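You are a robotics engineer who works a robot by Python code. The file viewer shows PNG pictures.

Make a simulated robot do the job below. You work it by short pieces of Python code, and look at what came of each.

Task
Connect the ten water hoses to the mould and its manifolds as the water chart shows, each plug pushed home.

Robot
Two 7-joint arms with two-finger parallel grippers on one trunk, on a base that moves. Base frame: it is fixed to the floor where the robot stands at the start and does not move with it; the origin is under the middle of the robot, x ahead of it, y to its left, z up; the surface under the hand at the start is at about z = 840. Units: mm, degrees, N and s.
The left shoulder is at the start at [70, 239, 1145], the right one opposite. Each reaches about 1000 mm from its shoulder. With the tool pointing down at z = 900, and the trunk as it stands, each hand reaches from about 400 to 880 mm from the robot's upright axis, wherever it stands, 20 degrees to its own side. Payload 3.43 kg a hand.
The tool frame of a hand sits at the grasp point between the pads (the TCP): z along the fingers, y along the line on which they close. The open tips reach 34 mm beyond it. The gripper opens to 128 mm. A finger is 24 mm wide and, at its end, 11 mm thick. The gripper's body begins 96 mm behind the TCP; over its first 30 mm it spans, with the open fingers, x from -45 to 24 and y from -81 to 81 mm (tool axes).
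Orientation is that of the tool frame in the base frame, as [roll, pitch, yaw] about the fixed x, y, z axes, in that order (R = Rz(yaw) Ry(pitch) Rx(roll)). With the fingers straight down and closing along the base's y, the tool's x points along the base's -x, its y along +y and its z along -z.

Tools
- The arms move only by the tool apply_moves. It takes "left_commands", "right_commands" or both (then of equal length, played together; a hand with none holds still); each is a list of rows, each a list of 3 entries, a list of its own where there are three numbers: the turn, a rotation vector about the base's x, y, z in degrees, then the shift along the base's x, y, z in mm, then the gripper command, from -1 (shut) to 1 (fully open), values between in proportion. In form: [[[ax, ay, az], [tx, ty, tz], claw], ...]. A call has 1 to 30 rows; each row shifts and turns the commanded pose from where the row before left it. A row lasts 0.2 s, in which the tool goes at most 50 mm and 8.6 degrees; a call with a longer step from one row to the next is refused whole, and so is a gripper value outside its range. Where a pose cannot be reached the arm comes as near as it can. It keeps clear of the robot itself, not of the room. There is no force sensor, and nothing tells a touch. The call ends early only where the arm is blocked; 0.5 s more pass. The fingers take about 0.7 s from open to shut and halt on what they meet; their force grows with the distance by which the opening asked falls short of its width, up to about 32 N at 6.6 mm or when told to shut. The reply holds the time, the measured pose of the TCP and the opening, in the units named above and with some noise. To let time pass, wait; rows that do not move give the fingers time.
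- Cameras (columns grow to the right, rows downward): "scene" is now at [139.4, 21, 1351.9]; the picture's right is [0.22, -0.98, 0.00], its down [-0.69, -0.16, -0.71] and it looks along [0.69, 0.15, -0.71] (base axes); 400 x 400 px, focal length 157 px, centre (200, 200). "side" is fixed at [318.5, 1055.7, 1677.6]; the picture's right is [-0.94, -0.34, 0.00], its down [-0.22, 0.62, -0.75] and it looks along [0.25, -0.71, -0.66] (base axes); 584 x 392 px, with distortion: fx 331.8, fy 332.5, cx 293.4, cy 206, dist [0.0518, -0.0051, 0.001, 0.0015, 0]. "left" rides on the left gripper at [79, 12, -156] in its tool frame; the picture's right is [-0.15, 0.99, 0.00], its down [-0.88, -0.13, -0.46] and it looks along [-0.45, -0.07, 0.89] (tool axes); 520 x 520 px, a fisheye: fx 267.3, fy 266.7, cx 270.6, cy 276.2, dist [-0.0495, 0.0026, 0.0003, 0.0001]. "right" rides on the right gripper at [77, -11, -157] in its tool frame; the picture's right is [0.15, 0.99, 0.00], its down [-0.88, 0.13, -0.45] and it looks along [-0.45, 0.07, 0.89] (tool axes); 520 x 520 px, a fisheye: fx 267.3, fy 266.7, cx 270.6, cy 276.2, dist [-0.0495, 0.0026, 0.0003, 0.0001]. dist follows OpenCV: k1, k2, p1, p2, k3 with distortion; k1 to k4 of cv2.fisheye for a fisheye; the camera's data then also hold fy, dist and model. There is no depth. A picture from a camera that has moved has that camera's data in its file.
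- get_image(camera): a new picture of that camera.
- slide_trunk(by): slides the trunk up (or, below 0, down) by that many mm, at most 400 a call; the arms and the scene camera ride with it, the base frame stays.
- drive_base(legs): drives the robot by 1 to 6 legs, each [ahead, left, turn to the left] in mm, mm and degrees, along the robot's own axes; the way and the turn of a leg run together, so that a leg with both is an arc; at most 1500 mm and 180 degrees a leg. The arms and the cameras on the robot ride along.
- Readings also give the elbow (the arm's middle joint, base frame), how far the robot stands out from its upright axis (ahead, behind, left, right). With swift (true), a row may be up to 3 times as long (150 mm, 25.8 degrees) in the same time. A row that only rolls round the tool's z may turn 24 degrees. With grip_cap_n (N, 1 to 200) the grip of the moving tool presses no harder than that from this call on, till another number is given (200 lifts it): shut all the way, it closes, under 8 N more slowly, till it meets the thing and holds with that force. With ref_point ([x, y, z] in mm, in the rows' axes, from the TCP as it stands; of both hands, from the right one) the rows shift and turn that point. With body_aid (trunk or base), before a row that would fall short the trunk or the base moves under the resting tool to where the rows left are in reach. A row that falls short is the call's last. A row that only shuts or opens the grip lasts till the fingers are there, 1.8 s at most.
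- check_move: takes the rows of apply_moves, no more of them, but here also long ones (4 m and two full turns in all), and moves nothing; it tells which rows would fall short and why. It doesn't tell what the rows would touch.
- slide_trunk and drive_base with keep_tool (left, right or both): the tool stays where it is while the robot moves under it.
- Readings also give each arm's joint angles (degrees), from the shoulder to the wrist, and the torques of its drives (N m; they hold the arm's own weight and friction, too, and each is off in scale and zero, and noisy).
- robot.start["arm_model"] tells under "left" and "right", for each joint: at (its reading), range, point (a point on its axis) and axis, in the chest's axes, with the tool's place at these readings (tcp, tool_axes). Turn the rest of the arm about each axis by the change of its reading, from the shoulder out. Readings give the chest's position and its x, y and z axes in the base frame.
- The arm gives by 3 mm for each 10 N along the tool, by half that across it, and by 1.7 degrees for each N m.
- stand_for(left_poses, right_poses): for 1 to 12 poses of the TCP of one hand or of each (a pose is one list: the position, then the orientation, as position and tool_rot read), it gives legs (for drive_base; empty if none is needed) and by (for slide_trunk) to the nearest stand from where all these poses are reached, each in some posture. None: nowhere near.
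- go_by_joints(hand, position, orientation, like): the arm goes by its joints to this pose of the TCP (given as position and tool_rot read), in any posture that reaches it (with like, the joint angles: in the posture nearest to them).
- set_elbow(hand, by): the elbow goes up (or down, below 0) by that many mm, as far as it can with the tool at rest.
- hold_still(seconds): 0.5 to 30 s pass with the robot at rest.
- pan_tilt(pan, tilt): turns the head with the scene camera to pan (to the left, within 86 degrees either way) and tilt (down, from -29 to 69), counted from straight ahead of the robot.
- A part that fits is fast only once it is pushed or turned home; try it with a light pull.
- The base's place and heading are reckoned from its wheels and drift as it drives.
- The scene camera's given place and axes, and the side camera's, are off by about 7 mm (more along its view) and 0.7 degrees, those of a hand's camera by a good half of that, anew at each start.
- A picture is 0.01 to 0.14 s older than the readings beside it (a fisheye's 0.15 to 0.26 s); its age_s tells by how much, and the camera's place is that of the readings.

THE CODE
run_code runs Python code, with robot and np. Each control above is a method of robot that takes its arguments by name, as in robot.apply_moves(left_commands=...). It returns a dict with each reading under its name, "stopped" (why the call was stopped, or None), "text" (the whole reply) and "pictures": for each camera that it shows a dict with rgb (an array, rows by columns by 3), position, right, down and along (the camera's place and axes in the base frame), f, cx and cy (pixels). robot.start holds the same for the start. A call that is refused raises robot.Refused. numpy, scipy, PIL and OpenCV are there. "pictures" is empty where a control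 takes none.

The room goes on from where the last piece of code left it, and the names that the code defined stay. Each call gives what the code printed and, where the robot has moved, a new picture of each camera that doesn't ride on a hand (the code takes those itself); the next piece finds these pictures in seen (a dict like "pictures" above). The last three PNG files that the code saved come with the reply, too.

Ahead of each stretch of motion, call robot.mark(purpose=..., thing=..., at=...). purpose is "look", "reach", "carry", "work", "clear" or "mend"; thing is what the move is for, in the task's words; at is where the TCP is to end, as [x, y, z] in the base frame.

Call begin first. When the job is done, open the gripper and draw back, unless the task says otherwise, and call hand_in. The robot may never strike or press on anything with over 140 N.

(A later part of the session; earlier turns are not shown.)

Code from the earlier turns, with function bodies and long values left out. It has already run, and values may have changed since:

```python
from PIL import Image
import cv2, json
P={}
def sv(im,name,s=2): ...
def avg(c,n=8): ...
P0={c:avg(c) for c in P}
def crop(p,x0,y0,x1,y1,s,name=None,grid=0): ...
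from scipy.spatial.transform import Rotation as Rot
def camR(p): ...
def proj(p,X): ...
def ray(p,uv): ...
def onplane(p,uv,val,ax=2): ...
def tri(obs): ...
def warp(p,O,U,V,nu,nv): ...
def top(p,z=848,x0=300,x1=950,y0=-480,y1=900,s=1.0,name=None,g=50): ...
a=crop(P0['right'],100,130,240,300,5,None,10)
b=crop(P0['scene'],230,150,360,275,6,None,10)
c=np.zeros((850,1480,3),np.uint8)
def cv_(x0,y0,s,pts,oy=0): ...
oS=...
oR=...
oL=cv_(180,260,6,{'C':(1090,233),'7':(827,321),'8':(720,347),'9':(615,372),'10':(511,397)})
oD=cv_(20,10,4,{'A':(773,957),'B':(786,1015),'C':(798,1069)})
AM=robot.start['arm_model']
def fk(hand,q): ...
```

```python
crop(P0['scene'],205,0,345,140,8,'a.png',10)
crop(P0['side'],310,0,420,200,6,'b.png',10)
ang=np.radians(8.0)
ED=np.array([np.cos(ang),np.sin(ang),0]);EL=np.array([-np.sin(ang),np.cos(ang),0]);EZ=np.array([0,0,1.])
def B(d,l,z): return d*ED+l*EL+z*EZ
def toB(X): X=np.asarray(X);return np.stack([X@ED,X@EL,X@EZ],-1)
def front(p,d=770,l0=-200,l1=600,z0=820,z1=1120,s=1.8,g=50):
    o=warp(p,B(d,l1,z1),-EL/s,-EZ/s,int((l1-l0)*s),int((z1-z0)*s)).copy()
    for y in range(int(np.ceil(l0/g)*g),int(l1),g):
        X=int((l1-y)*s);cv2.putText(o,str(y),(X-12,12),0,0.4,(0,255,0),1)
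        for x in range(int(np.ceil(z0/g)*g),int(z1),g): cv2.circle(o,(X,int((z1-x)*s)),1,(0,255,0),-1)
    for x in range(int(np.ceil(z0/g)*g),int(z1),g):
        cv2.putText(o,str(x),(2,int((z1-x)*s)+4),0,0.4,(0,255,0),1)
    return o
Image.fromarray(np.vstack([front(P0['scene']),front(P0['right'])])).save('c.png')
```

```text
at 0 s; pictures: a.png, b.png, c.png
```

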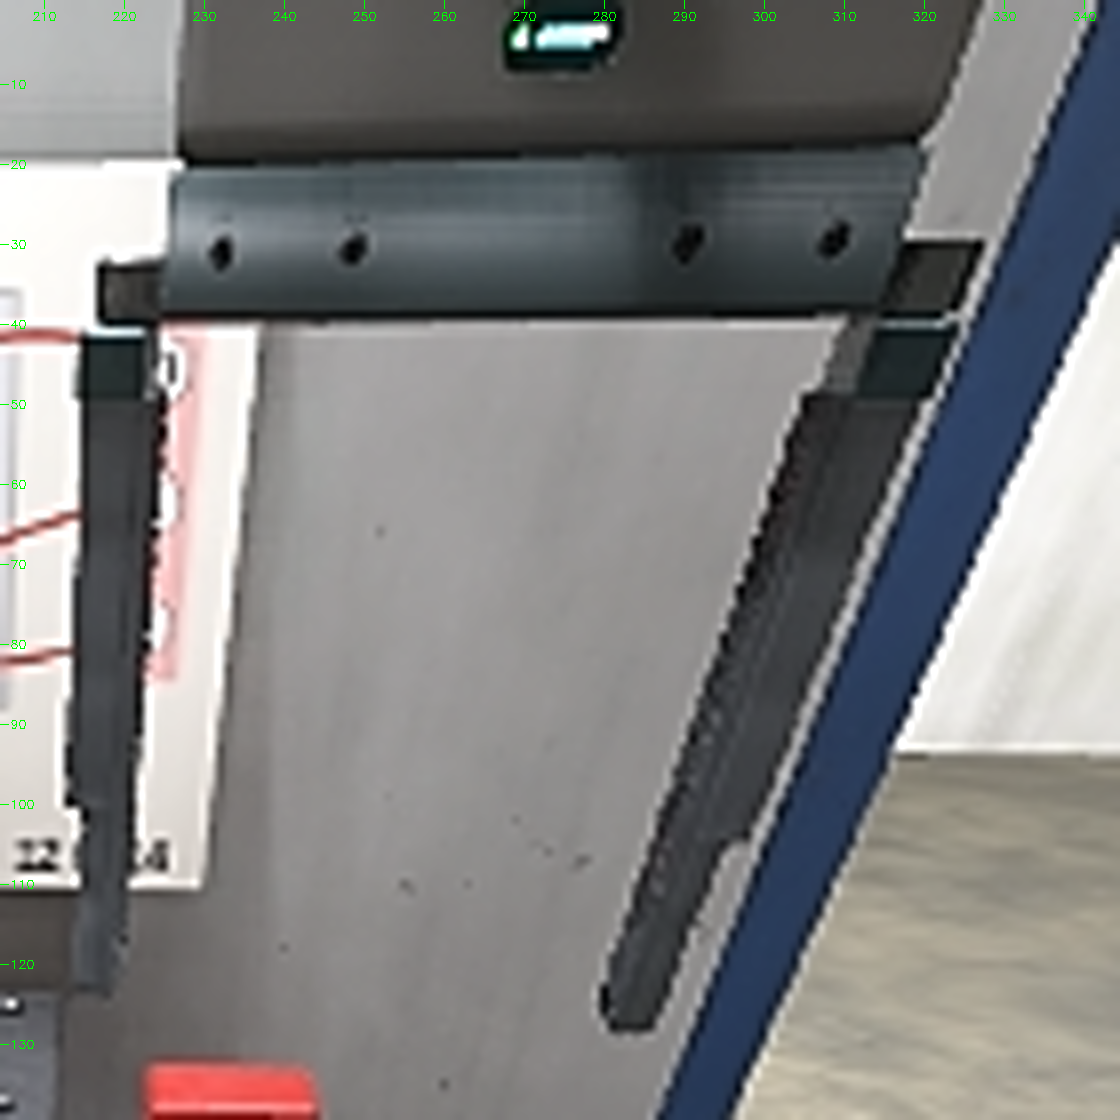

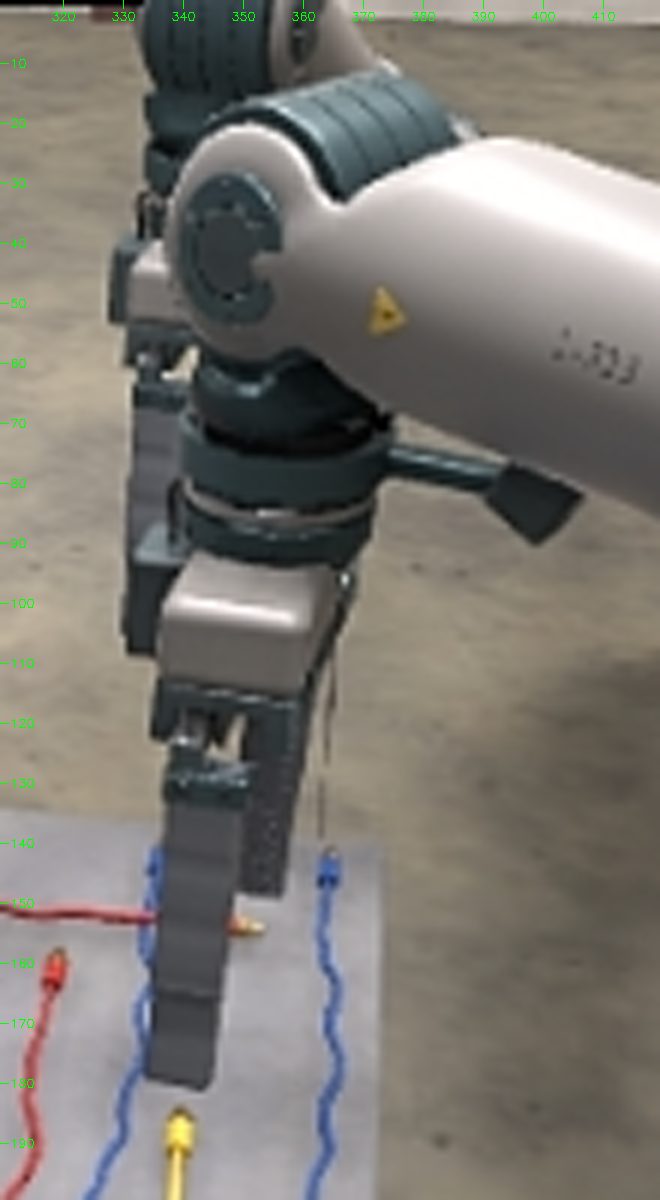

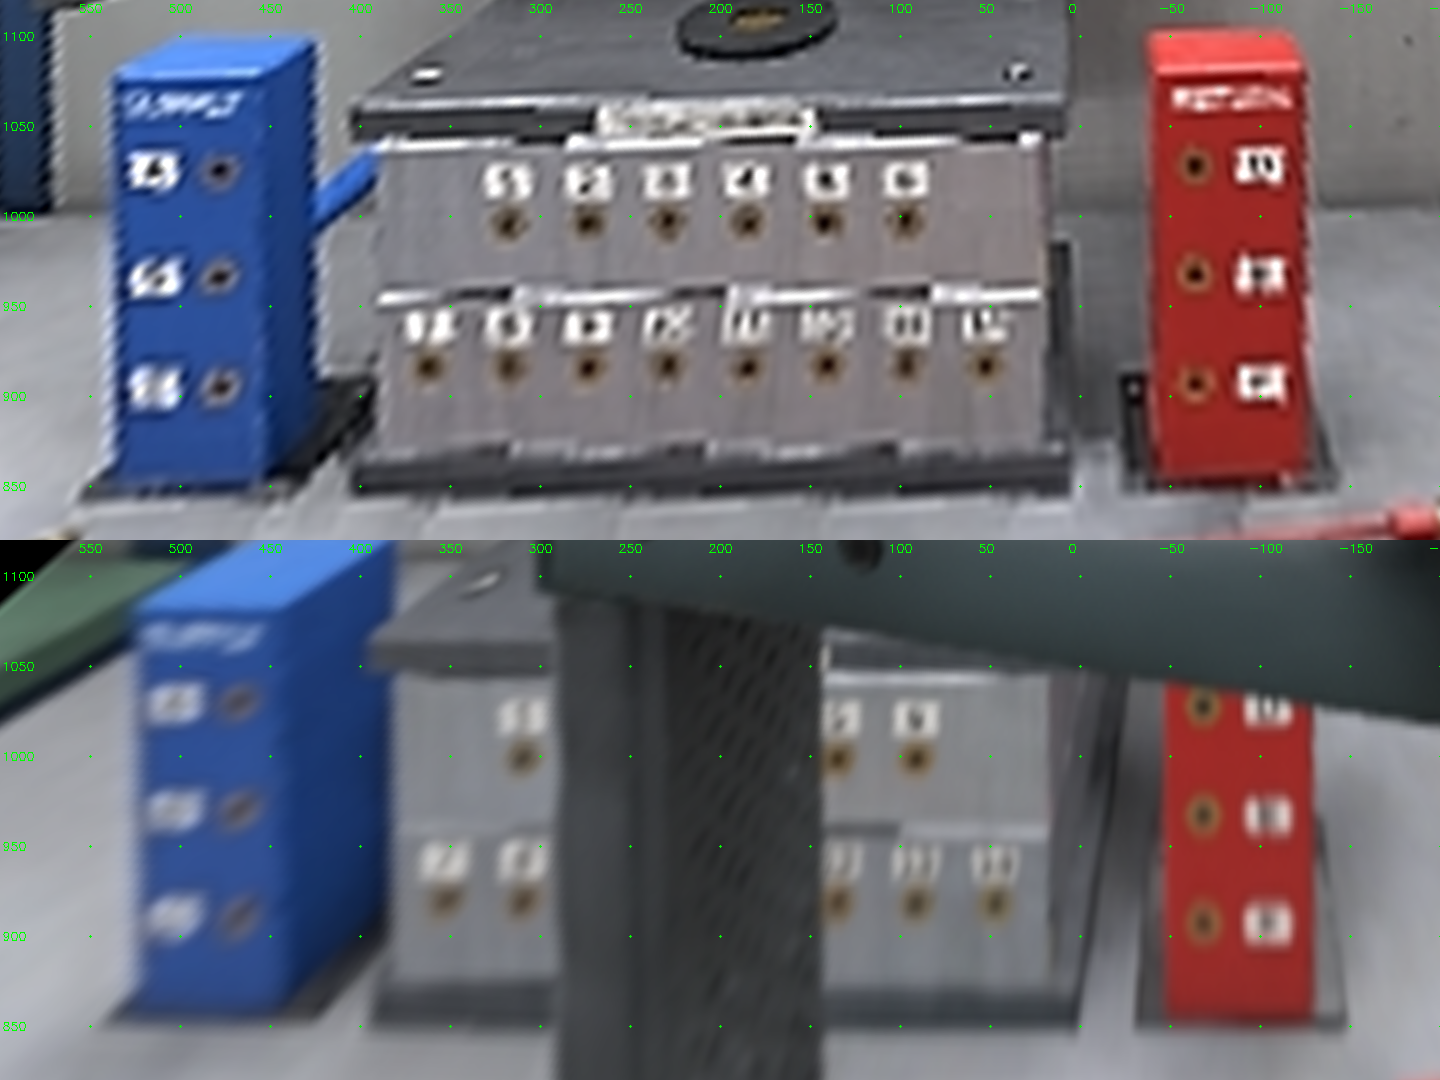

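```python
def toolR(psi,th,roll=0):
    # psi: heading of the plug (deg, base frame), th: lean back from vertical, roll about plug axis (+ = hand leans to the right)
    R0=np.diag([-1.,1,-1])
    return Rot.from_euler('z',psi,degrees=True).as_matrix()@Rot.from_euler('x',roll,degrees=True).as_matrix()@Rot.from_euler('y',-th,degrees=True).as_matrix()@R0
print(toolR(0,30), toolR(0,0,20)[:,2])
_AX={h:np.array(AM[h]['axis'])/np.linalg.norm(AM[h]['axis'],axis=1)[:,None] for h in AM}
def rotm(a,t):
    K=np.array([[0,-a[2],a[1]],[a[2],0,-a[0]],[-a[1],a[0],0]]);return np.eye(3)+np.sin(t)*K+(1-np.cos(t))*K@K
def fkj(hand,q):
    m=AM[hand];R=np.eye(3);t=np.zeros(3);pts=[];axs=[]
    for i in range(7):
        a=_AX[hand][i];p=np.array(m['point'][i])
        pts.append(R@p+t);axs.append(R@a)
        Ri=rotm(a,np.radians(q[i]-m['at'][i]));t=R@(p-Ri@p)+t;R=R@Ri
    P=R@np.array(m['tcp'])+t;pts=np.array(pts);axs=np.array(axs)
    J=np.vstack([np.cross(axs,P-pts).T/300,axs.T])
    return P,R@np.array(m['tool_axes']).T,pts,J
def ik(hand,P,R,q0,it=80,ns=0.5):
    rg=np.array(AM[hand]['range']);mid=rg.mean(1);hw=(rg[:,1]-rg[:,0])/2;q=np.array(q0,float)
    for i in range(it):
        p,r,pts,J=fkj(hand,q)
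        e=np.r_[(P-p)/300,Rot.from_matrix(R@r.T).as_rotvec()]
        Ji=J.T@np.linalg.inv(J@J.T+1e-4*np.eye(6))
        u=(q-mid)/hw
        g=-ns*u**7 if i<it-8 else 0*u
        dq=np.degrees(Ji@e+(np.eye(7)-Ji@J)@g*0.5)
        dq*=min(1,12/np.abs(dq).max()+1e-9) if np.abs(dq).max()>0 else 1
        q=np.clip(q+dq,rg[:,0],rg[:,1])
    p,r,pts,J=fkj(hand,q)
    err=np.linalg.norm(P-p)+np.degrees(np.linalg.norm(Rot.from_matrix(R@r.T).as_rotvec()))
    return q,err,np.minimum(q-rg[:,0],rg[:,1]-q).min(),pts
def test(hand,d,l,z,psi,th,roll=0,base=(0,200,1146),q0=None):
    R=toolR(psi,th,roll);P=np.array([d-base[0],l-base[1],z-base[2]])-R[:,2]*28
    if q0 is None:q0=[60,60,-30,80,90,-80,30]
    return ik(hand,P,R,q0)
import time
for bz in(1146,1250):
  print('chest z',bz)
  for nm,h,d,l,z,psi in [('p7','left',750,358,915,0),('p13','left',750,92,915,0),('C','left',750,475,905,0),('A','left',750,475,1025,0),('p9','right',750,270,915,0),('p8','right',750,314,915,0),('F','right',750,-66,905,0),('D','right',750,-66,1025,0),
   ('Y1l','left',632,219,850,90),('Y1r','right',636,-74,850,-90),('R1l','left',685,348,850,100),('B3l','left',383,103,850,90),('B3r','right',386,-428,850,-90),('B1l','left',474,822,850,95),('B1r','right',521,305,850,-85),('B2l','left',522,108,850,90),('Y3l','left',685,-106,850,90),('Y3r','right',690,-405,850,-90),('Y4n','left',424,612,850,170),('R3n','right',463,-333,850,-180)]:
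    q,e,m,pts=test(h,d,l,z,psi,30,base=(0,200,bz),q0=AM[h]['at'])
    print(nm,h,q.round(0),round(e,1),round(m),pts[3].round(0))
```

```text
[[-0.87  0.    0.5 ]
 [ 0.    1.    0.  ]
 [-0.5   0.   -0.87]] [ 0.    0.34 -0.94]
chest z 1146
p7 left [-66. 147.  56.  98.  75. -54.  78.] 64.6 0 [415. 448. 138.]
p13 left [-66. 147.  67.  96.  72. -66. 100.] 365.3 0 [414. 446. 143.]
C left [-61. 145.  42.  99.  79. -42.  69.] 0.0 2 [395. 468. 154.]
A left [-54. 142.  49.  96.  92. -53.  56.] 0.0 5 [364. 480. 194.]
p9 right [ 93.   5. -95.  79.  64. -79.  78.] 0.0 28 [ 495. -244.   18.]
p8 right [ 92.  -1. -94.  73.  64. -79.  78.] 0.0 22 [ 494. -200.   15.]
F right [ 86.  45. -86.  99.  63. -74.  57.] 0.0 41 [ 393. -519.  -20.]
D right [101.  44. -90.  96.  75. -79.  54.] 0.0 36 [ 392. -514.   64.]
Y1l left [-66. 147.  60.  91. 102. -87. 172.] 325.8 0 [415. 447. 140.]
Y1r right [  98.   27. -114.   92.   84.  -96.  154.] 0.0 18 [ 460. -407.   46.]
R1l left [-66. 147.  55.  80. 103. -87. 164.] 262.1 0 [415. 449. 137.]
B3l left [-37. 147.  32. 129. 135. -19. 172.] 358.0 0 [308. 456. 281.]
B3r right [ 74.  90. -86. 126.  59. -99. 127.] 0.0 16 [ 102. -669.   -8.]
B1l left [-44. 121.  13. 111.  77. -71. 139.] 0.0 22 [244. 603. 141.]
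B1r right [ 101.  -19. -116.   73.  106.  -95.  171.] 0.0 1 [456. -71.  64.]
B2l left [-66. 147.  61. 106. 104. -79. 172.] 352.0 0 [415. 447. 140.]
Y3l left [-66. 147.  61.  80. 111. -79. 172.] 645.8 0 [415. 447. 140.]
Y3r right [ 89.  50. -99.  69.  65. -91. 111.] 0.0 24 [ 365. -549.  -11.]
Y4n left [-50. 147.  -2. 108. 149. -52. 172.] 50.4 0 [362. 472. 207.]
R3n right [ 119.   55. -147.   86.  119.  -87.  172.] 40.0 0 [ 306. -583.  101.]
chest z 1250
p7 left [-66. 147.  46.  98.  64. -44.  91.] 141.2 0 [415. 451. 133.]
p13 left [-66. 147.  59.  98.  62. -61. 111.] 414.1 0 [415. 448. 139.]
C left [-66. 147.  34.  96.  65. -33.  83.] 48.6 0 [414. 456. 128.]
A left [-60. 144.  43.  99.  81. -43.  67.] 0.0 3 [391. 470. 160.]
p9 right [ 80.   4. -92.  77.  52. -77.  78.] 0.0 27 [ 490. -241.  -72.]
p8 right [ 80.  -2. -92.  70.  52. -77.  77.] 0.0 21 [ 487. -196.  -74.]
F right [ 74.  43. -84.  96.  53. -69.  58.] 0.0 46 [ 387. -512.  -89.]
D right [ 88.  45. -87.  99.  64. -75.  57.] 0.0 40 [ 394. -519.   -8.]
Y1l left [-66. 147.  53.  93.  97. -77. 172.] 370.5 0 [415. 449. 136.]
Y1r right [  83.   27. -106.   87.   71.  -98.  153.] 0.0 17 [ 459. -406.  -57.]
R1l left [-66. 147.  48.  81. 101. -77. 168.] 317.7 0 [415. 451. 134.]
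B3l left [-50. 147.  16. 135. 164.  15. 148.] 408.4 0 [365. 463. 212.]
B3r right [ 57.  85. -86. 120.  50. -88. 134.] 0.0 24 [ 126. -665.  -35.]
B1l left [-61. 125.  13. 106.  71. -60. 149.] 0.0 5 [303. 583.  98.]
B1r right [  82.  -18. -109.   68.   85. -102.  172.] 0.1 0 [459. -81. -66.]
B2l left [-64. 147.  12. 116. 148.  -8. 172.] 455.2 0 [405. 466. 134.]
Y3l left [-66. 147.  18.  98. 136. -22. 172.] 709.5 0 [412. 462. 122.]
Y3r right [ 75.  47. -91.  63.  58. -85. 112.] 0.0 30 [ 370. -534.  -81.]
Y4n left [-64. 147.  -2. 103. 150. -43. 172.] 62.7 0 [402. 472. 130.]
R3n right [ 102.   55. -140.   81.  115.  -81.  172.] 21.5 0 [ 327. -581.   29.]
at 0 s; pictures: none, as the robot has not moved
```

```python
LST=[('p7','left',750,358,915,0),('p13','left',750,92,915,0),('C','left',750,475,905,0),('A','left',750,475,1025,0),('p9','right',750,270,915,0),('p8','right',750,314,915,0),('F','right',750,-66,905,0),('D','right',750,-66,1025,0),
   ('Y1l','left',632,219,850,90),('Y1r','right',636,-74,850,-90),('R1l','left',685,348,850,100),('R2l','left',584,287,850,90),('R2r','right',584,-244,850,-90),('Y2l','left',459,233,850,90),('Y2r','right',473,-67,850,-90),('B3l','left',383,103,850,90),('B3r','right',386,-428,850,-90),('B1l','left',474,822,850,95),('B1r','right',521,305,850,-85),('B2l','left',522,108,850,90),('Y3l','left',685,-106,850,90),('Y3r','right',690,-405,850,-90),('Y4n','left',424,612,850,170),('R3n','right',463,-333,850,-180)]
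for base in((0,200,1146),):
  for nm,h,d,l,z,psi in LST:
    s=''
    for q0 in([90,30,-90,90,70,-80,100],[90,30,-90,90,-110,80,-80]):
        q,e,m,pts=test(h,d,l,z,psi,30,base=base,q0=q0)
        s+=f'{q.round(0)} e{e:.0f} m{m:.0f}  |  '
    print(nm,h,s)
```

```text
p7 left [ 90.  33. -91.  98.  63. -76.  68.] e0 m39  |  [  96.   33.  -99.   98. -114.   71. -110.] e0 m44  |  
p13 left [ 92.   0. -94.  74.  64. -79.  78.] e0 m23  |  [  97.   -0. -101.   74. -110.   74. -100.] e0 m23  |  
C left [ 87.  46. -87.  99.  63. -73.  56.] e0 m42  |  [  93.   46.  -97.   99. -114.   68. -121.] e0 m45  |  
A left [101.  45. -91.  96.  75. -78.  53.] e0 m37  |  [ 105.   45.  -96.   96. -103.   75. -126.] e0 m40  |  
p9 right [ 93.   5. -95.  79.  64. -79.  78.] e0 m28  |  [  97.    4. -102.   79. -111.   74.  -99.] e0 m27  |  
p8 right [ 92.  -1. -94.  73.  64. -79.  78.] e0 m22  |  [  96.   -2. -101.   73. -110.   74. -100.] e0 m21  |  
F right [ 87.  45. -88.  99.  63. -73.  58.] e0 m42  |  [  94.   44.  -98.   99. -114.   68. -120.] e0 m45  |  
D right [101.  44. -91.  96.  75. -78.  54.] e0 m37  |  [ 105.   44.  -97.   96. -103.   75. -125.] e0 m40  |  
Y1l left [  98.   -5. -117.   69.   99.  -96.  160.] e0 m12  |  [  98.   -5. -116.   69.  -83.   97.  -20.] e0 m18  |  
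Y1r right [  98.   27. -114.   92.   84.  -96.  154.] e0 m18  |  [ 100.   26. -117.   92.  -95.   95.  -26.] e0 m20  |  
R1l left [  97.    7. -116.   65.   95.  -97.  155.] e0 m17  |  [  97.    7. -116.   65.  -85.   97.  -25.] e0 m18  |  
R2l left [ 104.    4. -121.   89.  100.  -90.  169.] e0 m3  |  [ 101.    5. -117.   89.  -83.   94.  -11.] e0 m21  |  
R2r right [  97.   50. -110.  104.   73.  -99.  144.] e0 m16  |  [ 100.   49. -115.  104. -106.   96.  -35.] e0 m19  |  
Y2l left [ 126.  -20. -142.  105.  129.  -58.  172.] e2 m0  |  [ 103.   -1. -116.  105.  -77.   91.   10.] e0 m22  |  
Y2r right [ 101.   33. -116.  124.   87.  -99.  172.] e8 m0  |  [ 104.   31. -120.  124.  -92.   95.   -0.] e0 m20  |  
B3l left [ 128.  -23. -132.   97.  138.  -64.  172.] e69 m0  |  [ 100.  -18. -109.   95.  -72.   95.   18.] e0 m5  |  
B3r right [ 72.  90. -84. 126.  59. -99. 127.] e0 m16  |  [  73.   90.  -85.  126. -121.   99.  -53.] e0 m16  |  
B1l left [ 88.  77. -98. 111.  63. -99. 129.] e0 m16  |  [  92.   77. -103.  111. -117.   98.  -50.] e0 m17  |  
B1r right [ 101.  -19. -116.   73.  106.  -95.  171.] e0 m1  |  [  98.  -18. -112.   73.  -79.   99.   -7.] e0 m5  |  
B2l left [ 104.  -19. -121.   74.  112.  -91.  172.] e1 m0  |  [  98.  -16. -113.   74.  -77.   99.   -4.] e0 m7  |  
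Y3l left [  87.  -20.  -94.   14.   72. -112.  146.] e370 m3  |  [  87.  -20.  -96.   14. -106.  111.  -34.] e369 m3  |  
Y3r right [ 89.  50. -99.  69.  65. -91. 111.] e0 m24  |  [  92.   50. -106.   69. -112.   88.  -68.] e0 m27  |  
Y4n left [ 126.   43. -147.  108.  122.  -73.  172.] e123 m0  |  [  99.   60. -113.  107.  -73.   99.   34.] e0 m16  |  
R3n right [ 118.   56. -147.   86.  119.  -88.  172.] e34 m0  |  [  99.   64. -114.   86.  -75.  103.   20.] e0 m12  |
at 0 s; pictures: none, as the robot has not moved
```

```python
QF=[95,20,-108,85,-95,85,-40]
LS2=[x for x in LST if x[0] in('p13','p8','A','D','Y1l','R1l','Y2l','B3l','B3r','B1l','B1r','B2l','Y3l','Y3r','Y4n','R3n')]
print([x[0] for x in LS2])
for base in((0,200,1146),(0,200,1220),(0,200,1070),(-50,200,1146),(40,200,1146),(0,130,1146),(0,0,1146),(0,-60,1146)):
    s=''
    for nm,h,d,l,z,psi in LS2:
        q,e,m,pts=test(h,d,l,z,psi,25,base=base,q0=QF)
        s+=f'{nm}:{m:.0f} ' if e<1 else f'{nm}:X '
    print(base,s)
print(onplane(P0['scene'],[[1107/3,845/3],[0,757/3],[877/3,477/3],[243/3,452/3]],842))
print(toB(onplane(P0['scene'],[[1107/3,845/3],[0,757/3],[877/3,477/3],[243/3,452/3]],842)))
print(toB(onplane(P0['left'],[[923/2,220/2],[75/2,500/2]],842)))
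```

```text
['p13', 'A', 'p8', 'D', 'Y1l', 'R1l', 'Y2l', 'B3l', 'B3r', 'B1l', 'B1r', 'B2l', 'Y3l', 'Y3r', 'Y4n', 'R3n']
(0, 200, 1146) p13:22 A:38 p8:20 D:38 Y1l:21 R1l:20 Y2l:26 B3l:8 B3r:20 B1l:19 B1r:8 B2l:10 Y3l:X Y3r:28 Y4n:18 R3n:15 
(0, 200, 1220) p13:21 A:42 p8:20 D:42 Y1l:21 R1l:22 Y2l:25 B3l:8 B3r:23 B1l:26 B1r:8 B2l:10 Y3l:X Y3r:33 Y4n:22 R3n:20 
(0, 200, 1070) p13:21 A:34 p8:20 D:34 Y1l:20 R1l:18 Y2l:26 B3l:9 B3r:9 B1l:12 B1r:8 B2l:10 Y3l:X Y3r:23 Y4n:13 R3n:9 
(-50, 200, 1146) p13:17 A:35 p8:16 D:36 Y1l:18 R1l:19 Y2l:25 B3l:9 B3r:19 B1l:21 B1r:7 B2l:9 Y3l:X Y3r:30 Y4n:18 R3n:15 
(40, 200, 1146) p13:23 A:37 p8:22 D:37 Y1l:22 R1l:21 Y2l:25 B3l:6 B3r:15 B1l:18 B1r:8 B2l:10 Y3l:X Y3r:26 Y4n:17 R3n:14 
(0, 130, 1146) p13:31 A:34 p8:10 D:38 Y1l:23 R1l:21 Y2l:26 B3l:16 B3r:13 B1l:23 B1r:X B2l:19 Y3l:X Y3r:26 Y4n:15 R3n:17 
(0, 0, 1146) p13:42 A:16 p8:X D:37 Y1l:23 R1l:22 Y2l:18 B3l:17 B3r:4 B1l:32 B1r:X B2l:25 Y3l:X Y3r:23 Y4n:12 R3n:22 
(0, -60, 1146) p13:42 A:7 p8:X D:35 Y1l:22 R1l:22 Y2l:16 B3l:11 B3r:2 B1l:36 B1r:X B2l:24 Y3l:8 Y3r:23 Y4n:11 R3n:25 
[[ 408.15 -442.55  842.  ]
 [ 236.01  748.09  842.  ]
 [1113.56 -348.18  842.  ]
 [ 915.24 1010.85  842.  ]]
[[ 342.58 -495.05  842.  ]
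 [ 337.83  707.96  842.  ]
 [1054.26 -499.77  842.  ]
 [1047.01  873.63  842.  ]]
[[ 343.44  886.69  842.  ]
 [ 356.02 -464.63  842.  ]]
at 0 s; pictures: none, as the robot has not moved
```

```python
robot.mark(purpose='reach',thing='yellow hose',at=[597,300,900])
S=robot.drive_base(legs=[[-13,198,7.8]])
print(S['text'])
P1={c:avg(c,6) for c in P}
sv(P1['left']['rgb'],'b.png',2);sv(P1['right']['rgb'],'c.png',2);sv(P1['scene']['rgb'],'a.png',3)
```

```text
time: 2.1
left_position: [328.7, 644.1, 1272.0]
left_tool_rot: [-179.7, -0.1, -172.2]
left_opening: 127.8
left_joint angles: [-1.3, 134.9, 25.6, 105.5, 139.4, -94.8, 29.1]
left_joint torques: [9.15, 14.1, 7.45, -5.28, 0.09, 0.07, 0.02]
left_elbow: [6.0, 739.8, 1457.3]
right_position: [491.9, 263.9, 1255.9]
right_tool_rot: [-179.9, -0.1, -172.2]
right_opening: 128.3
right_joint angles: [115.6, 12.4, -70.6, 84.7, 115.0, -115.2, 82.4]
right_joint torques: [24.72, 2.49, 7.49, -2.44, 0.11, -0.03, 0.09]
right_elbow: [461.2, -39.5, 1339.2]
trunk travel left (down, up): [-625.0, 315.0]
robot x, y, heading: [-26.3, 198.9, 8.0]
stands out: [567.0, 299.0, 625.0, 376.0]
chest position: [-23.4, 202.0, 1144.3]
chest axes: [[0.9908, 0.1354, -0.003], [-0.1354, 0.9908, -0.0028], [0.0026, 0.0032, 1.0]]
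head pan, tilt: [12.7, 44.9]
at 2 s; pictures: scene, side, b.png, c.png, a.png
```

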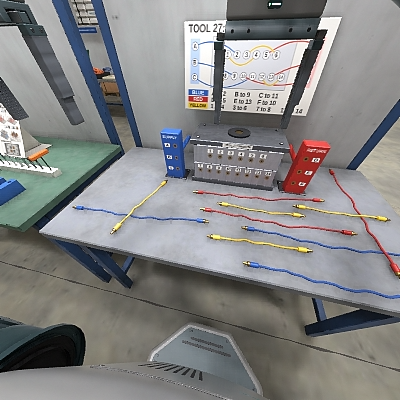

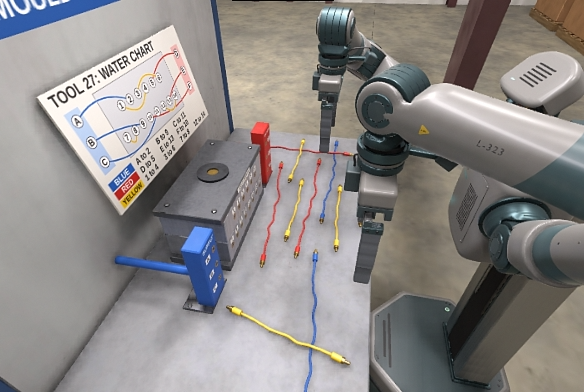

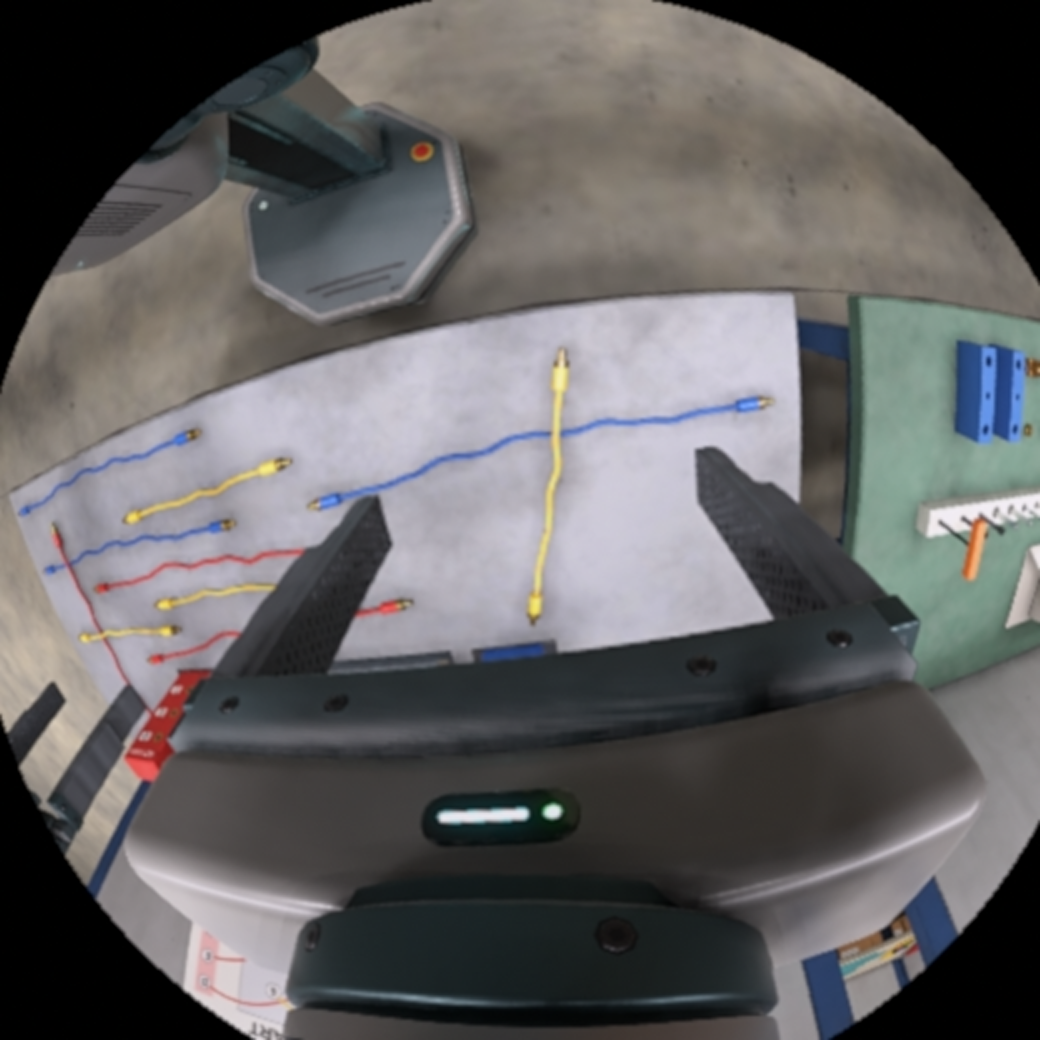

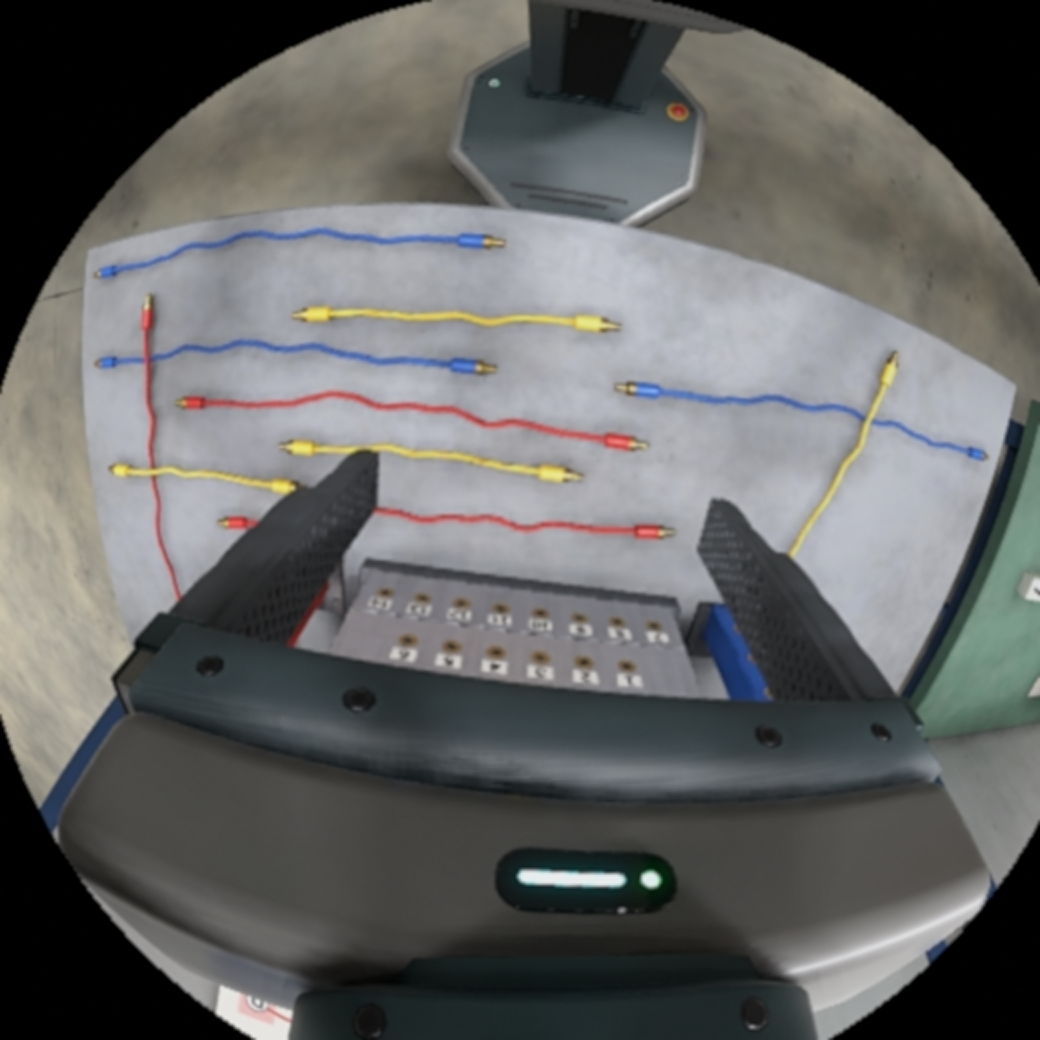

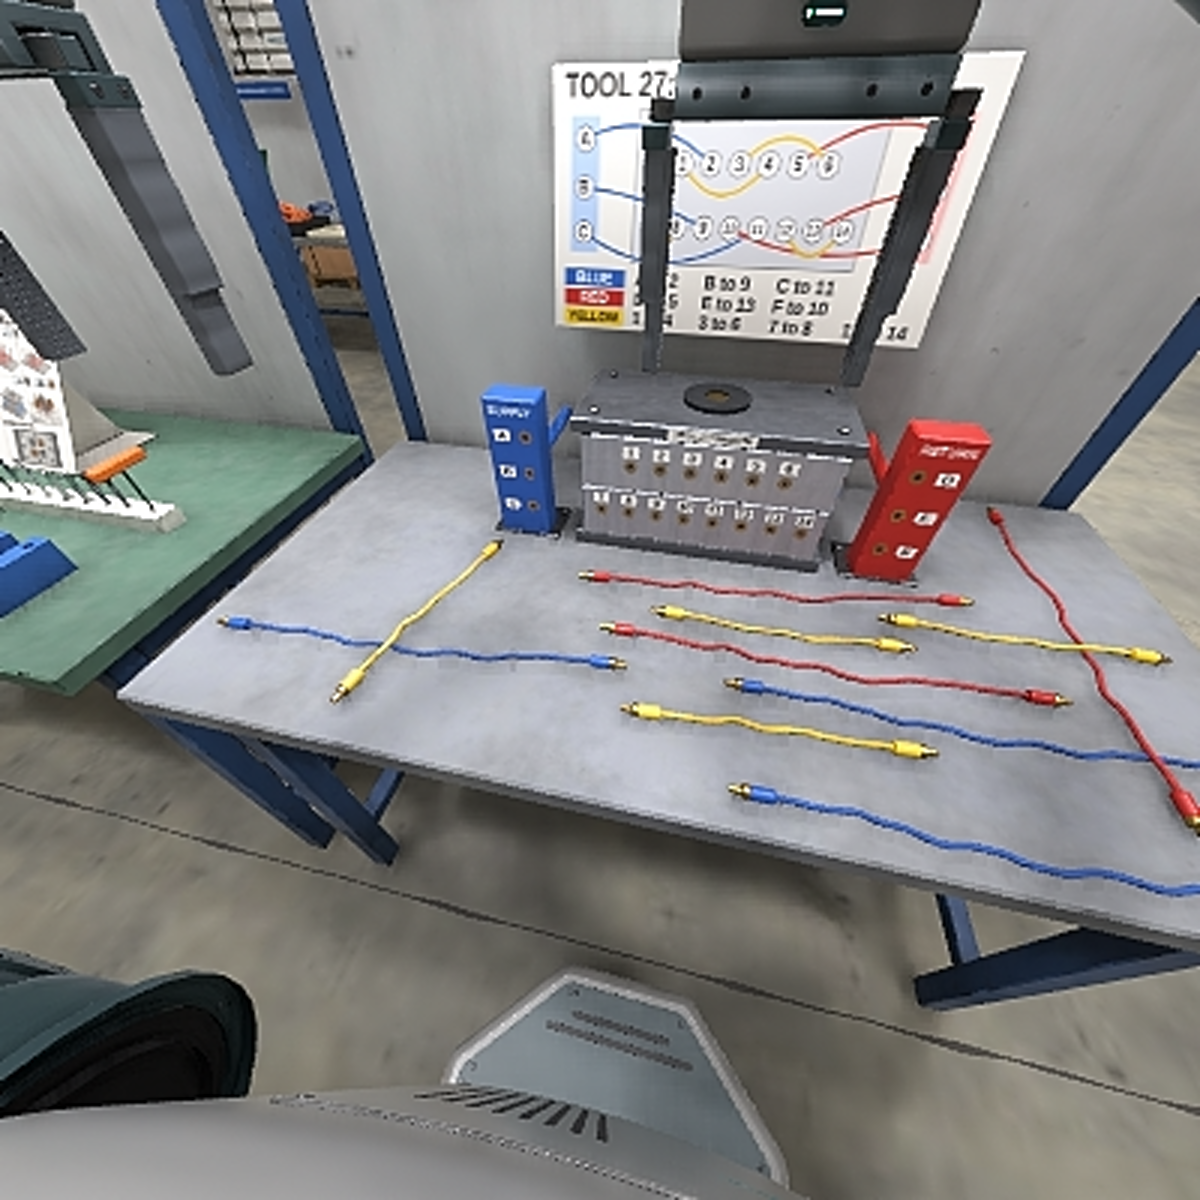

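```python
def eul(R): return Rot.from_matrix(R).as_euler('xyz',degrees=True).round(3).tolist()
def pose(h,s=None):
    s=s or S
    return np.array(s[h+'_position'],float),Rot.from_euler('xyz',s[h+'_tool_rot'],degrees=True).as_matrix()
def ikw(h,Pw,Rw,q0=None,**k):
    C=np.array(S['chest axes']).T;U,_,Vt=np.linalg.svd(C);C=U@Vt;c=np.array(S['chest position'])
    q,e,m,pts=ik(h,C.T@(np.array(Pw)-c),C.T@Rw,q0 if q0 is not None else S[h+'_joint angles'],**k)
    return q,e,m,pts@C.T+c
Pt=B(520,-190,1130);Rt=toolR(8-35,25)
q,e,m,pts=ikw('right',Pt,Rt,QF);print(q,e,m)
robot.mark(purpose='reach',thing='yellow hose, right plug',at=Pt.tolist())
try:
    S=robot.go_by_joints(hand='right',position=Pt.tolist(),orientation=eul(Rt),like=q.tolist());print(S['text'])
except robot.Refused as ex: print('refused',ex)
```

```text
[ 131.5    62.5  -106.69  123.23  -88.4    98.22  -88.98] 2.57880865184937e-13 16.780587827066427
time: 9.1
left_position: [330.0, 639.9, 1273.7]
left_tool_rot: [180.0, -0.1, -172.2]
left_opening: 127.8
left_joint angles: [-1.5, 135.0, 25.6, 105.3, 139.4, -94.8, 29.0]
left_joint torques: [9.93, 12.9, 6.73, -5.5, 0.0, -0.02, -0.01]
left_elbow: [7.8, 740.4, 1456.5]
right_position: [541.3, -116.5, 1129.6]
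right_tool_rot: [-180.0, 25.2, 153.1]
right_opening: 128.3
right_joint angles: [128.0, 62.9, -101.6, 123.8, -88.9, 100.7, -88.5]
right_joint torques: [16.41, -9.44, 7.94, -2.55, -0.27, 0.17, 0.09]
right_elbow: [304.1, -369.9, 1276.1]
trunk travel left (down, up): [-625.0, 315.0]
robot x, y, heading: [-26.2, 198.7, 7.9]
stands out: [583.0, 299.0, 620.0, 682.0]
chest position: [-23.2, 198.2, 1144.6]
chest axes: [[0.9909, 0.1348, -0.0025], [-0.1348, 0.9909, 0.0001], [0.0025, 0.0002, 1.0]]
head pan, tilt: [12.7, 44.9]
at 9 s; pictures: scene, side
```

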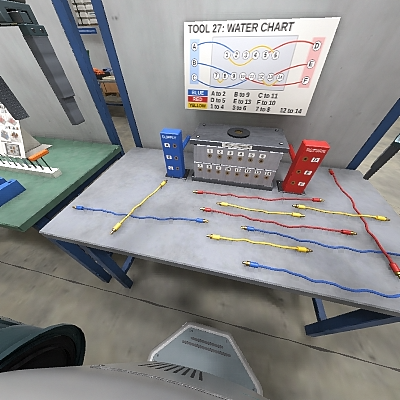

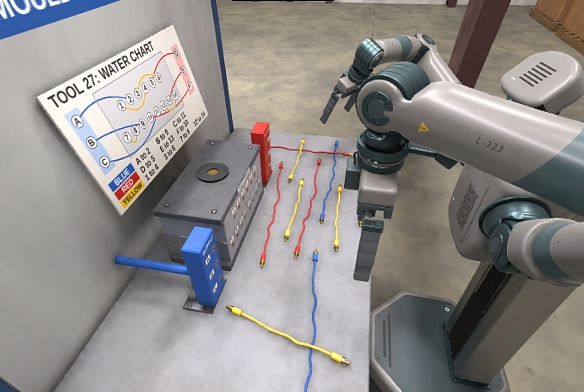

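```python
VIEWS=[]
def snap(h,n=5,tag=''):
    L=[robot.get_image(camera=h)['pictures'][h] for i in range(n)]
    p=dict(L[0]); p['rgb']=np.mean([l['rgb'].astype(float) for l in L],0).round().astype(np.uint8)
    for k in['position','right','down','along']: p[k]=np.mean([l[k] for l in L],0)
    p['cam']=h;p['tag']=tag;p['S']={k:v for k,v in S.items() if k not in('pictures','text')}
    p['spread']=np.std([l['position'] for l in L],0)
    VIEWS.append(p);return p
for c in('left','right'): P1[c]['cam']=c;P1[c]['tag']='afterdrive';VIEWS.append(P1[c])
pS=snap('scene',6,'clear')
pr=snap('right',5,'standby');print(pr['spread'])
Pt=B(560,330,1090);Rt=toolR(8+35,25)
q,e,m,pts=ikw('left',Pt,Rt,QF);print(q,e,m)
robot.mark(purpose='reach',thing='yellow hose, left plug',at=Pt.tolist())
try:
    S=robot.go_by_joints(hand='left',position=Pt.tolist(),orientation=eul(Rt),like=q.tolist());print(S['text'])
except robot.Refused as ex: print('refused',ex)
pl=snap('left',5,'way');sv(pl['rgb'],'a.png',2);sv(pr['rgb'],'b.png',2);crop(pS,170,10,350,130,6,'c.png')
```

```text
[0. 0. 0.]
[ 125.55   26.1  -107.99  116.24  -83.54   88.16  -60.17] 3.0283669943830187e-13 26.840595223500287
refused it found no way there; nothing moved
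at 9 s; pictures: scene, side, a.png, b.png, c.png
```

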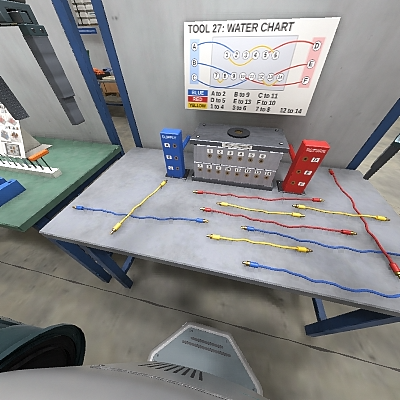

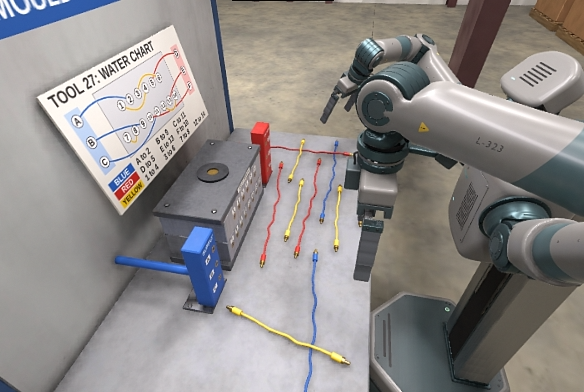

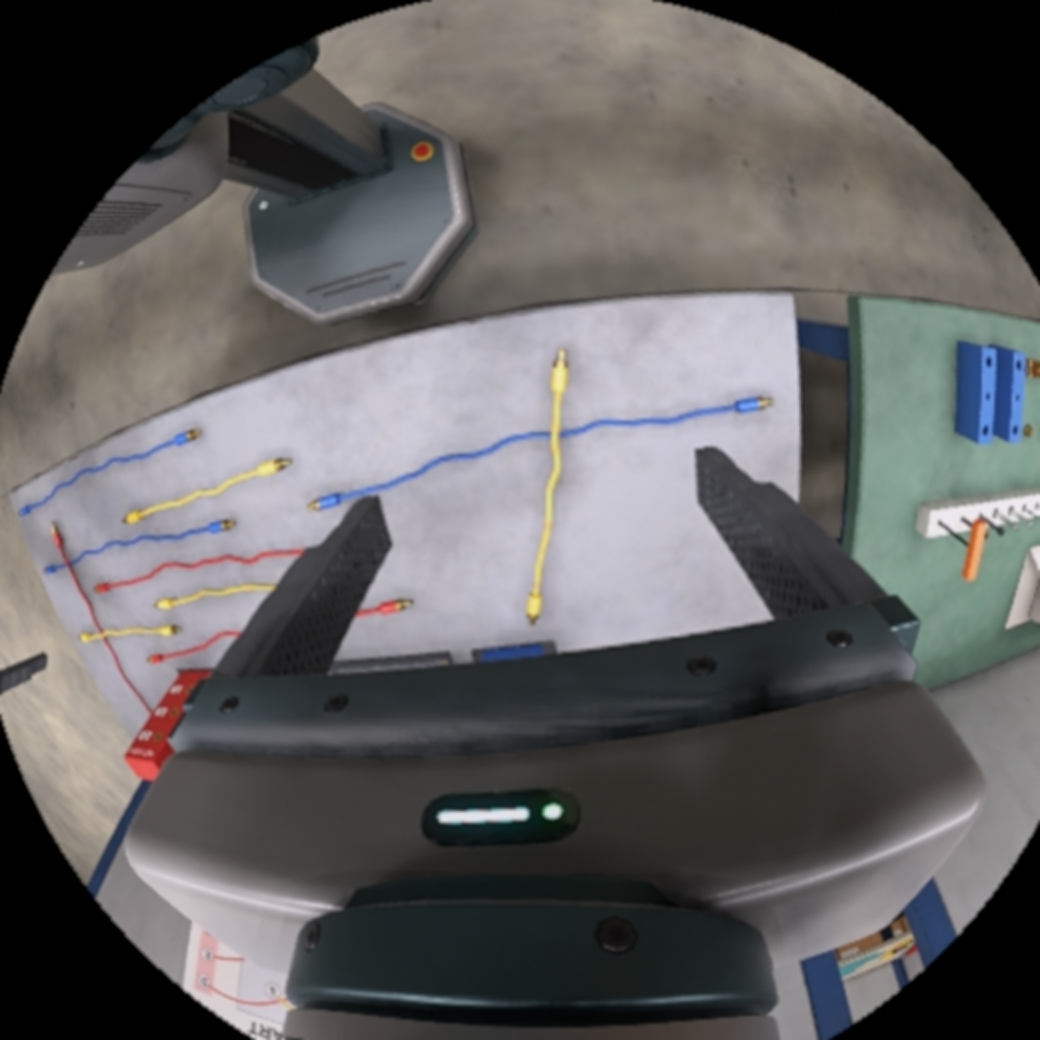

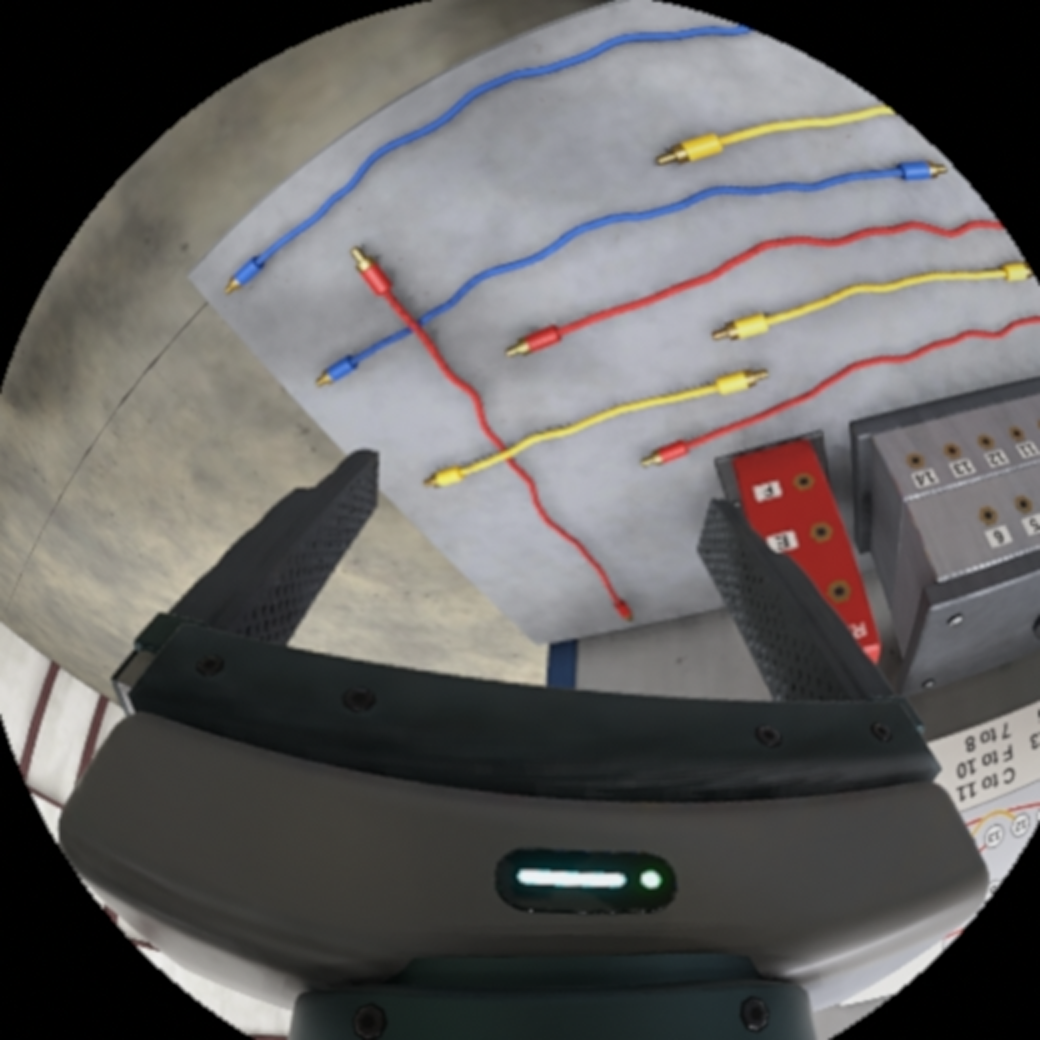

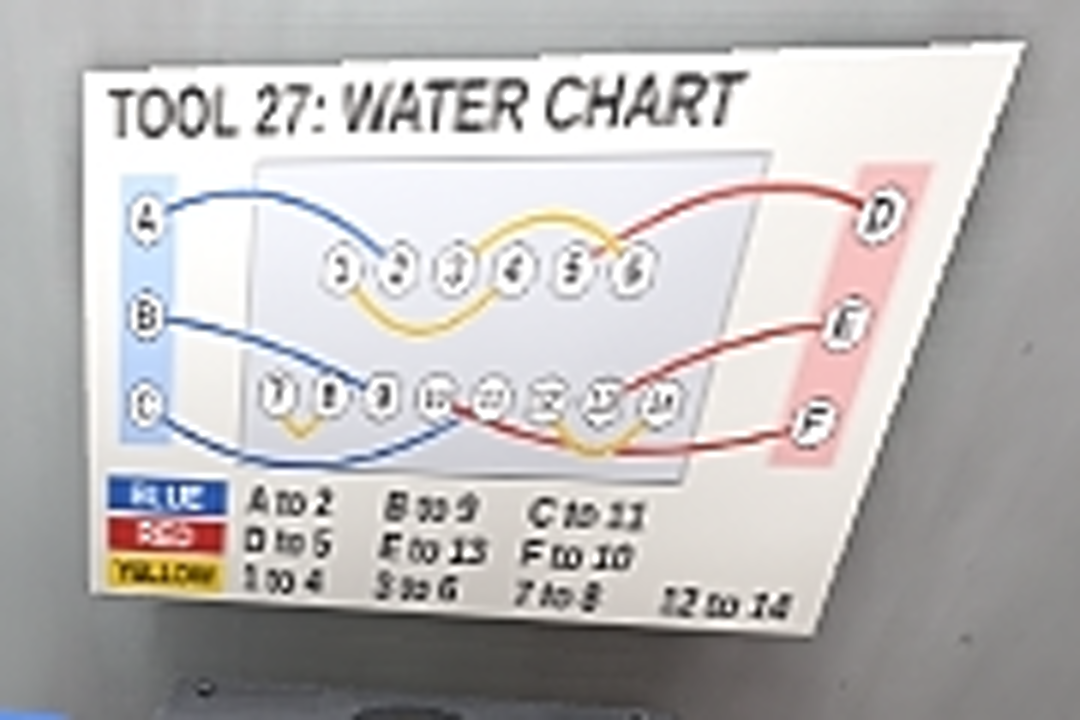

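```python
def jpath(h,q0,q1,n=25):
    C=np.array(S['chest axes']).T;c=np.array(S['chest position'])
    Ps=np.array([C@fkj(h,q0+(q1-q0)*t)[0]+c for t in np.linspace(0,1,n)])
    a,b=Ps[0],Ps[-1];u=(b-a);t=np.clip((Ps-a)@u/(u@u),0,1)
    dev=np.linalg.norm(Ps-a-t[:,None]*u,axis=1).max();sink=min(a[2],b[2])-Ps[:,2].min()
    return dev,sink,Ps
q0=np.array(S['left_joint angles']);res=[]
for d in(480,560,640):
  for l in(350,480,600,720):
    for z in(1030,1130,1250):
      for psi in(0,40):
        for seed in([95,20,-108,85,-95,85,-40],[70,50,-60,100,-120,70,-100]):
          q,e,m,pts=ikw('left',B(d,l,z),toolR(8+psi,25),seed,it=30,ns=0.05)
          if e<1:
            dev,sink,_=jpath('left',q0,q,15);res.append((dev,sink,d,l,z,psi,m,q))
res.sort(key=lambda r:r[0])
for r in res[:15]: print(np.round(r[:7]),r[7].round())
dev,sink,Ps=jpath('right',np.array([115.6,12.4,-70.6,84.7,115,-115.2,82.4]),np.array(S['right_joint angles']));print(dev,sink)
```

```text
[ 235.    6.  480.  480. 1030.    0.    3.] [  87.   61.  -64.  141.  -98.  101. -103.]
[ 238.   15.  480.  350. 1030.    0.    4.] [ 92.  38. -71. 140. -99. 106. -82.]
[ 241.   24.  480.  480. 1030.   40.    2.] [ 97.  51. -79. 138. -95. 113. -57.]
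[ 245.   16.  480.  350. 1130.    0.    7.] [104.  37. -67. 133. -85. 108. -85.]
[ 247.   18.  480.  600. 1030.   40.    3.] [  86.   69.  -65.  136. -101.  112.  -80.]
[ 249.   11.  480.  480. 1130.    0.    8.] [ 100.   58.  -61.  134.  -85.  107. -105.]
[ 251.   28.  480.  480. 1130.   40.    2.] [114.  50. -81. 131. -82. 113. -61.]
[ 252.   20.  480.  350. 1030.   40.    4.] [102.  30. -85. 132. -90. 111. -40.]
[ 253.    6.  480.  350. 1030.    0.    4.] [ 117.   39. -101.  140.  -96.   82.  -79.]
[ 253.    0.  480.  600. 1030.    0.    9.] [  80.   80.  -59.  135.  -97.   92. -126.]
[ 254.    6.  480.  350. 1130.    0.   11.] [125.  40. -93. 133. -82.  87. -88.]
[ 254.   22.  480.  480. 1030.   40.    6.] [ 120.   50. -107.  138.  -93.   95.  -55.]
[ 255.    3.  480.  480. 1030.    0.    3.] [ 120.   62. -105.  141.  -97.   81. -101.]
[ 257.   23.  480.  350. 1130.   40.    4.] [115.  30. -83. 126. -79. 111. -46.]
[ 258.   26.  480.  480. 1130.   40.   13.] [ 130.   50. -101.  131.  -80.  101.  -63.]
296.39792143518184 0.0
at 9 s; pictures: none, as the robot has not moved
```

```python
done=False
for d,l,z,psi,th in[(500,350,1080,20,20),(490,400,1060,10,20),(480,480,1060,10,20),(500,400,1150,20,15),(480,480,1150,10,15),(480,560,1100,10,15),(500,600,1200,10,15),(560,480,1100,20,20)]:
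    for seed in([70,50,-60,100,-120,70,-100],[95,20,-108,85,-95,85,-40]):
        Pt=B(d,l,z);Rt=toolR(8+psi,th)
        q,e,m,pts=ikw('left',Pt,Rt,seed,it=30,ns=0.05)
        robot.mark(purpose='reach',thing='yellow hose, left plug',at=Pt.tolist())
        t0=time.time()
        try:
            S=robot.go_by_joints(hand='left',position=Pt.tolist(),orientation=eul(Rt),like=q.tolist());print(S['text']);done=True;break
        except robot.Refused as ex: print(d,l,z,q.round(),'refused',ex,time.time()-t0)
    if done:break
if done:
    pl=snap('left',5,'way');sv(pl['rgb'],'a.png',2)
```

```text
500 350 1080 [101.  34. -74. 128. -88. 110. -68.] refused it found no way there; nothing moved 1.45967698097229
500 350 1080 [120.  36. -97. 128. -83.  90. -69.] refused it found no way there; nothing moved 1.175560474395752
time: 16.5
left_position: [429.2, 464.1, 1059.2]
left_tool_rot: [180.0, 19.9, -162.2]
left_opening: 127.8
left_joint angles: [93.3, 43.2, -67.4, 135.0, -90.9, 109.8, -81.2]
left_joint torques: [21.55, -0.56, 8.19, -1.78, -0.29, 0.02, 0.0]
left_elbow: [301.7, 757.4, 1181.9]
right_position: [541.3, -117.0, 1129.4]
right_tool_rot: [-180.0, 25.1, 153.1]
right_opening: 128.3
right_joint angles: [127.6, 63.1, -101.8, 124.4, -89.4, 100.3, -88.1]
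right_joint torques: [16.03, -9.18, 7.65, -3.01, -0.33, 0.19, 0.12]
right_elbow: [304.8, -372.4, 1280.6]
trunk travel left (down, up): [-625.0, 315.0]
robot x, y, heading: [-26.2, 198.7, 7.9]
stands out: [583.0, 299.0, 590.0, 683.0]
chest position: [-22.0, 198.3, 1149.4]
chest axes: [[0.9909, 0.1348, -0.0033], [-0.1348, 0.9909, 0.0005], [0.0034, -0.0001, 1.0]]
head pan, tilt: [12.7, 44.9]
at 16 s; pictures: scene, side, a.png
```

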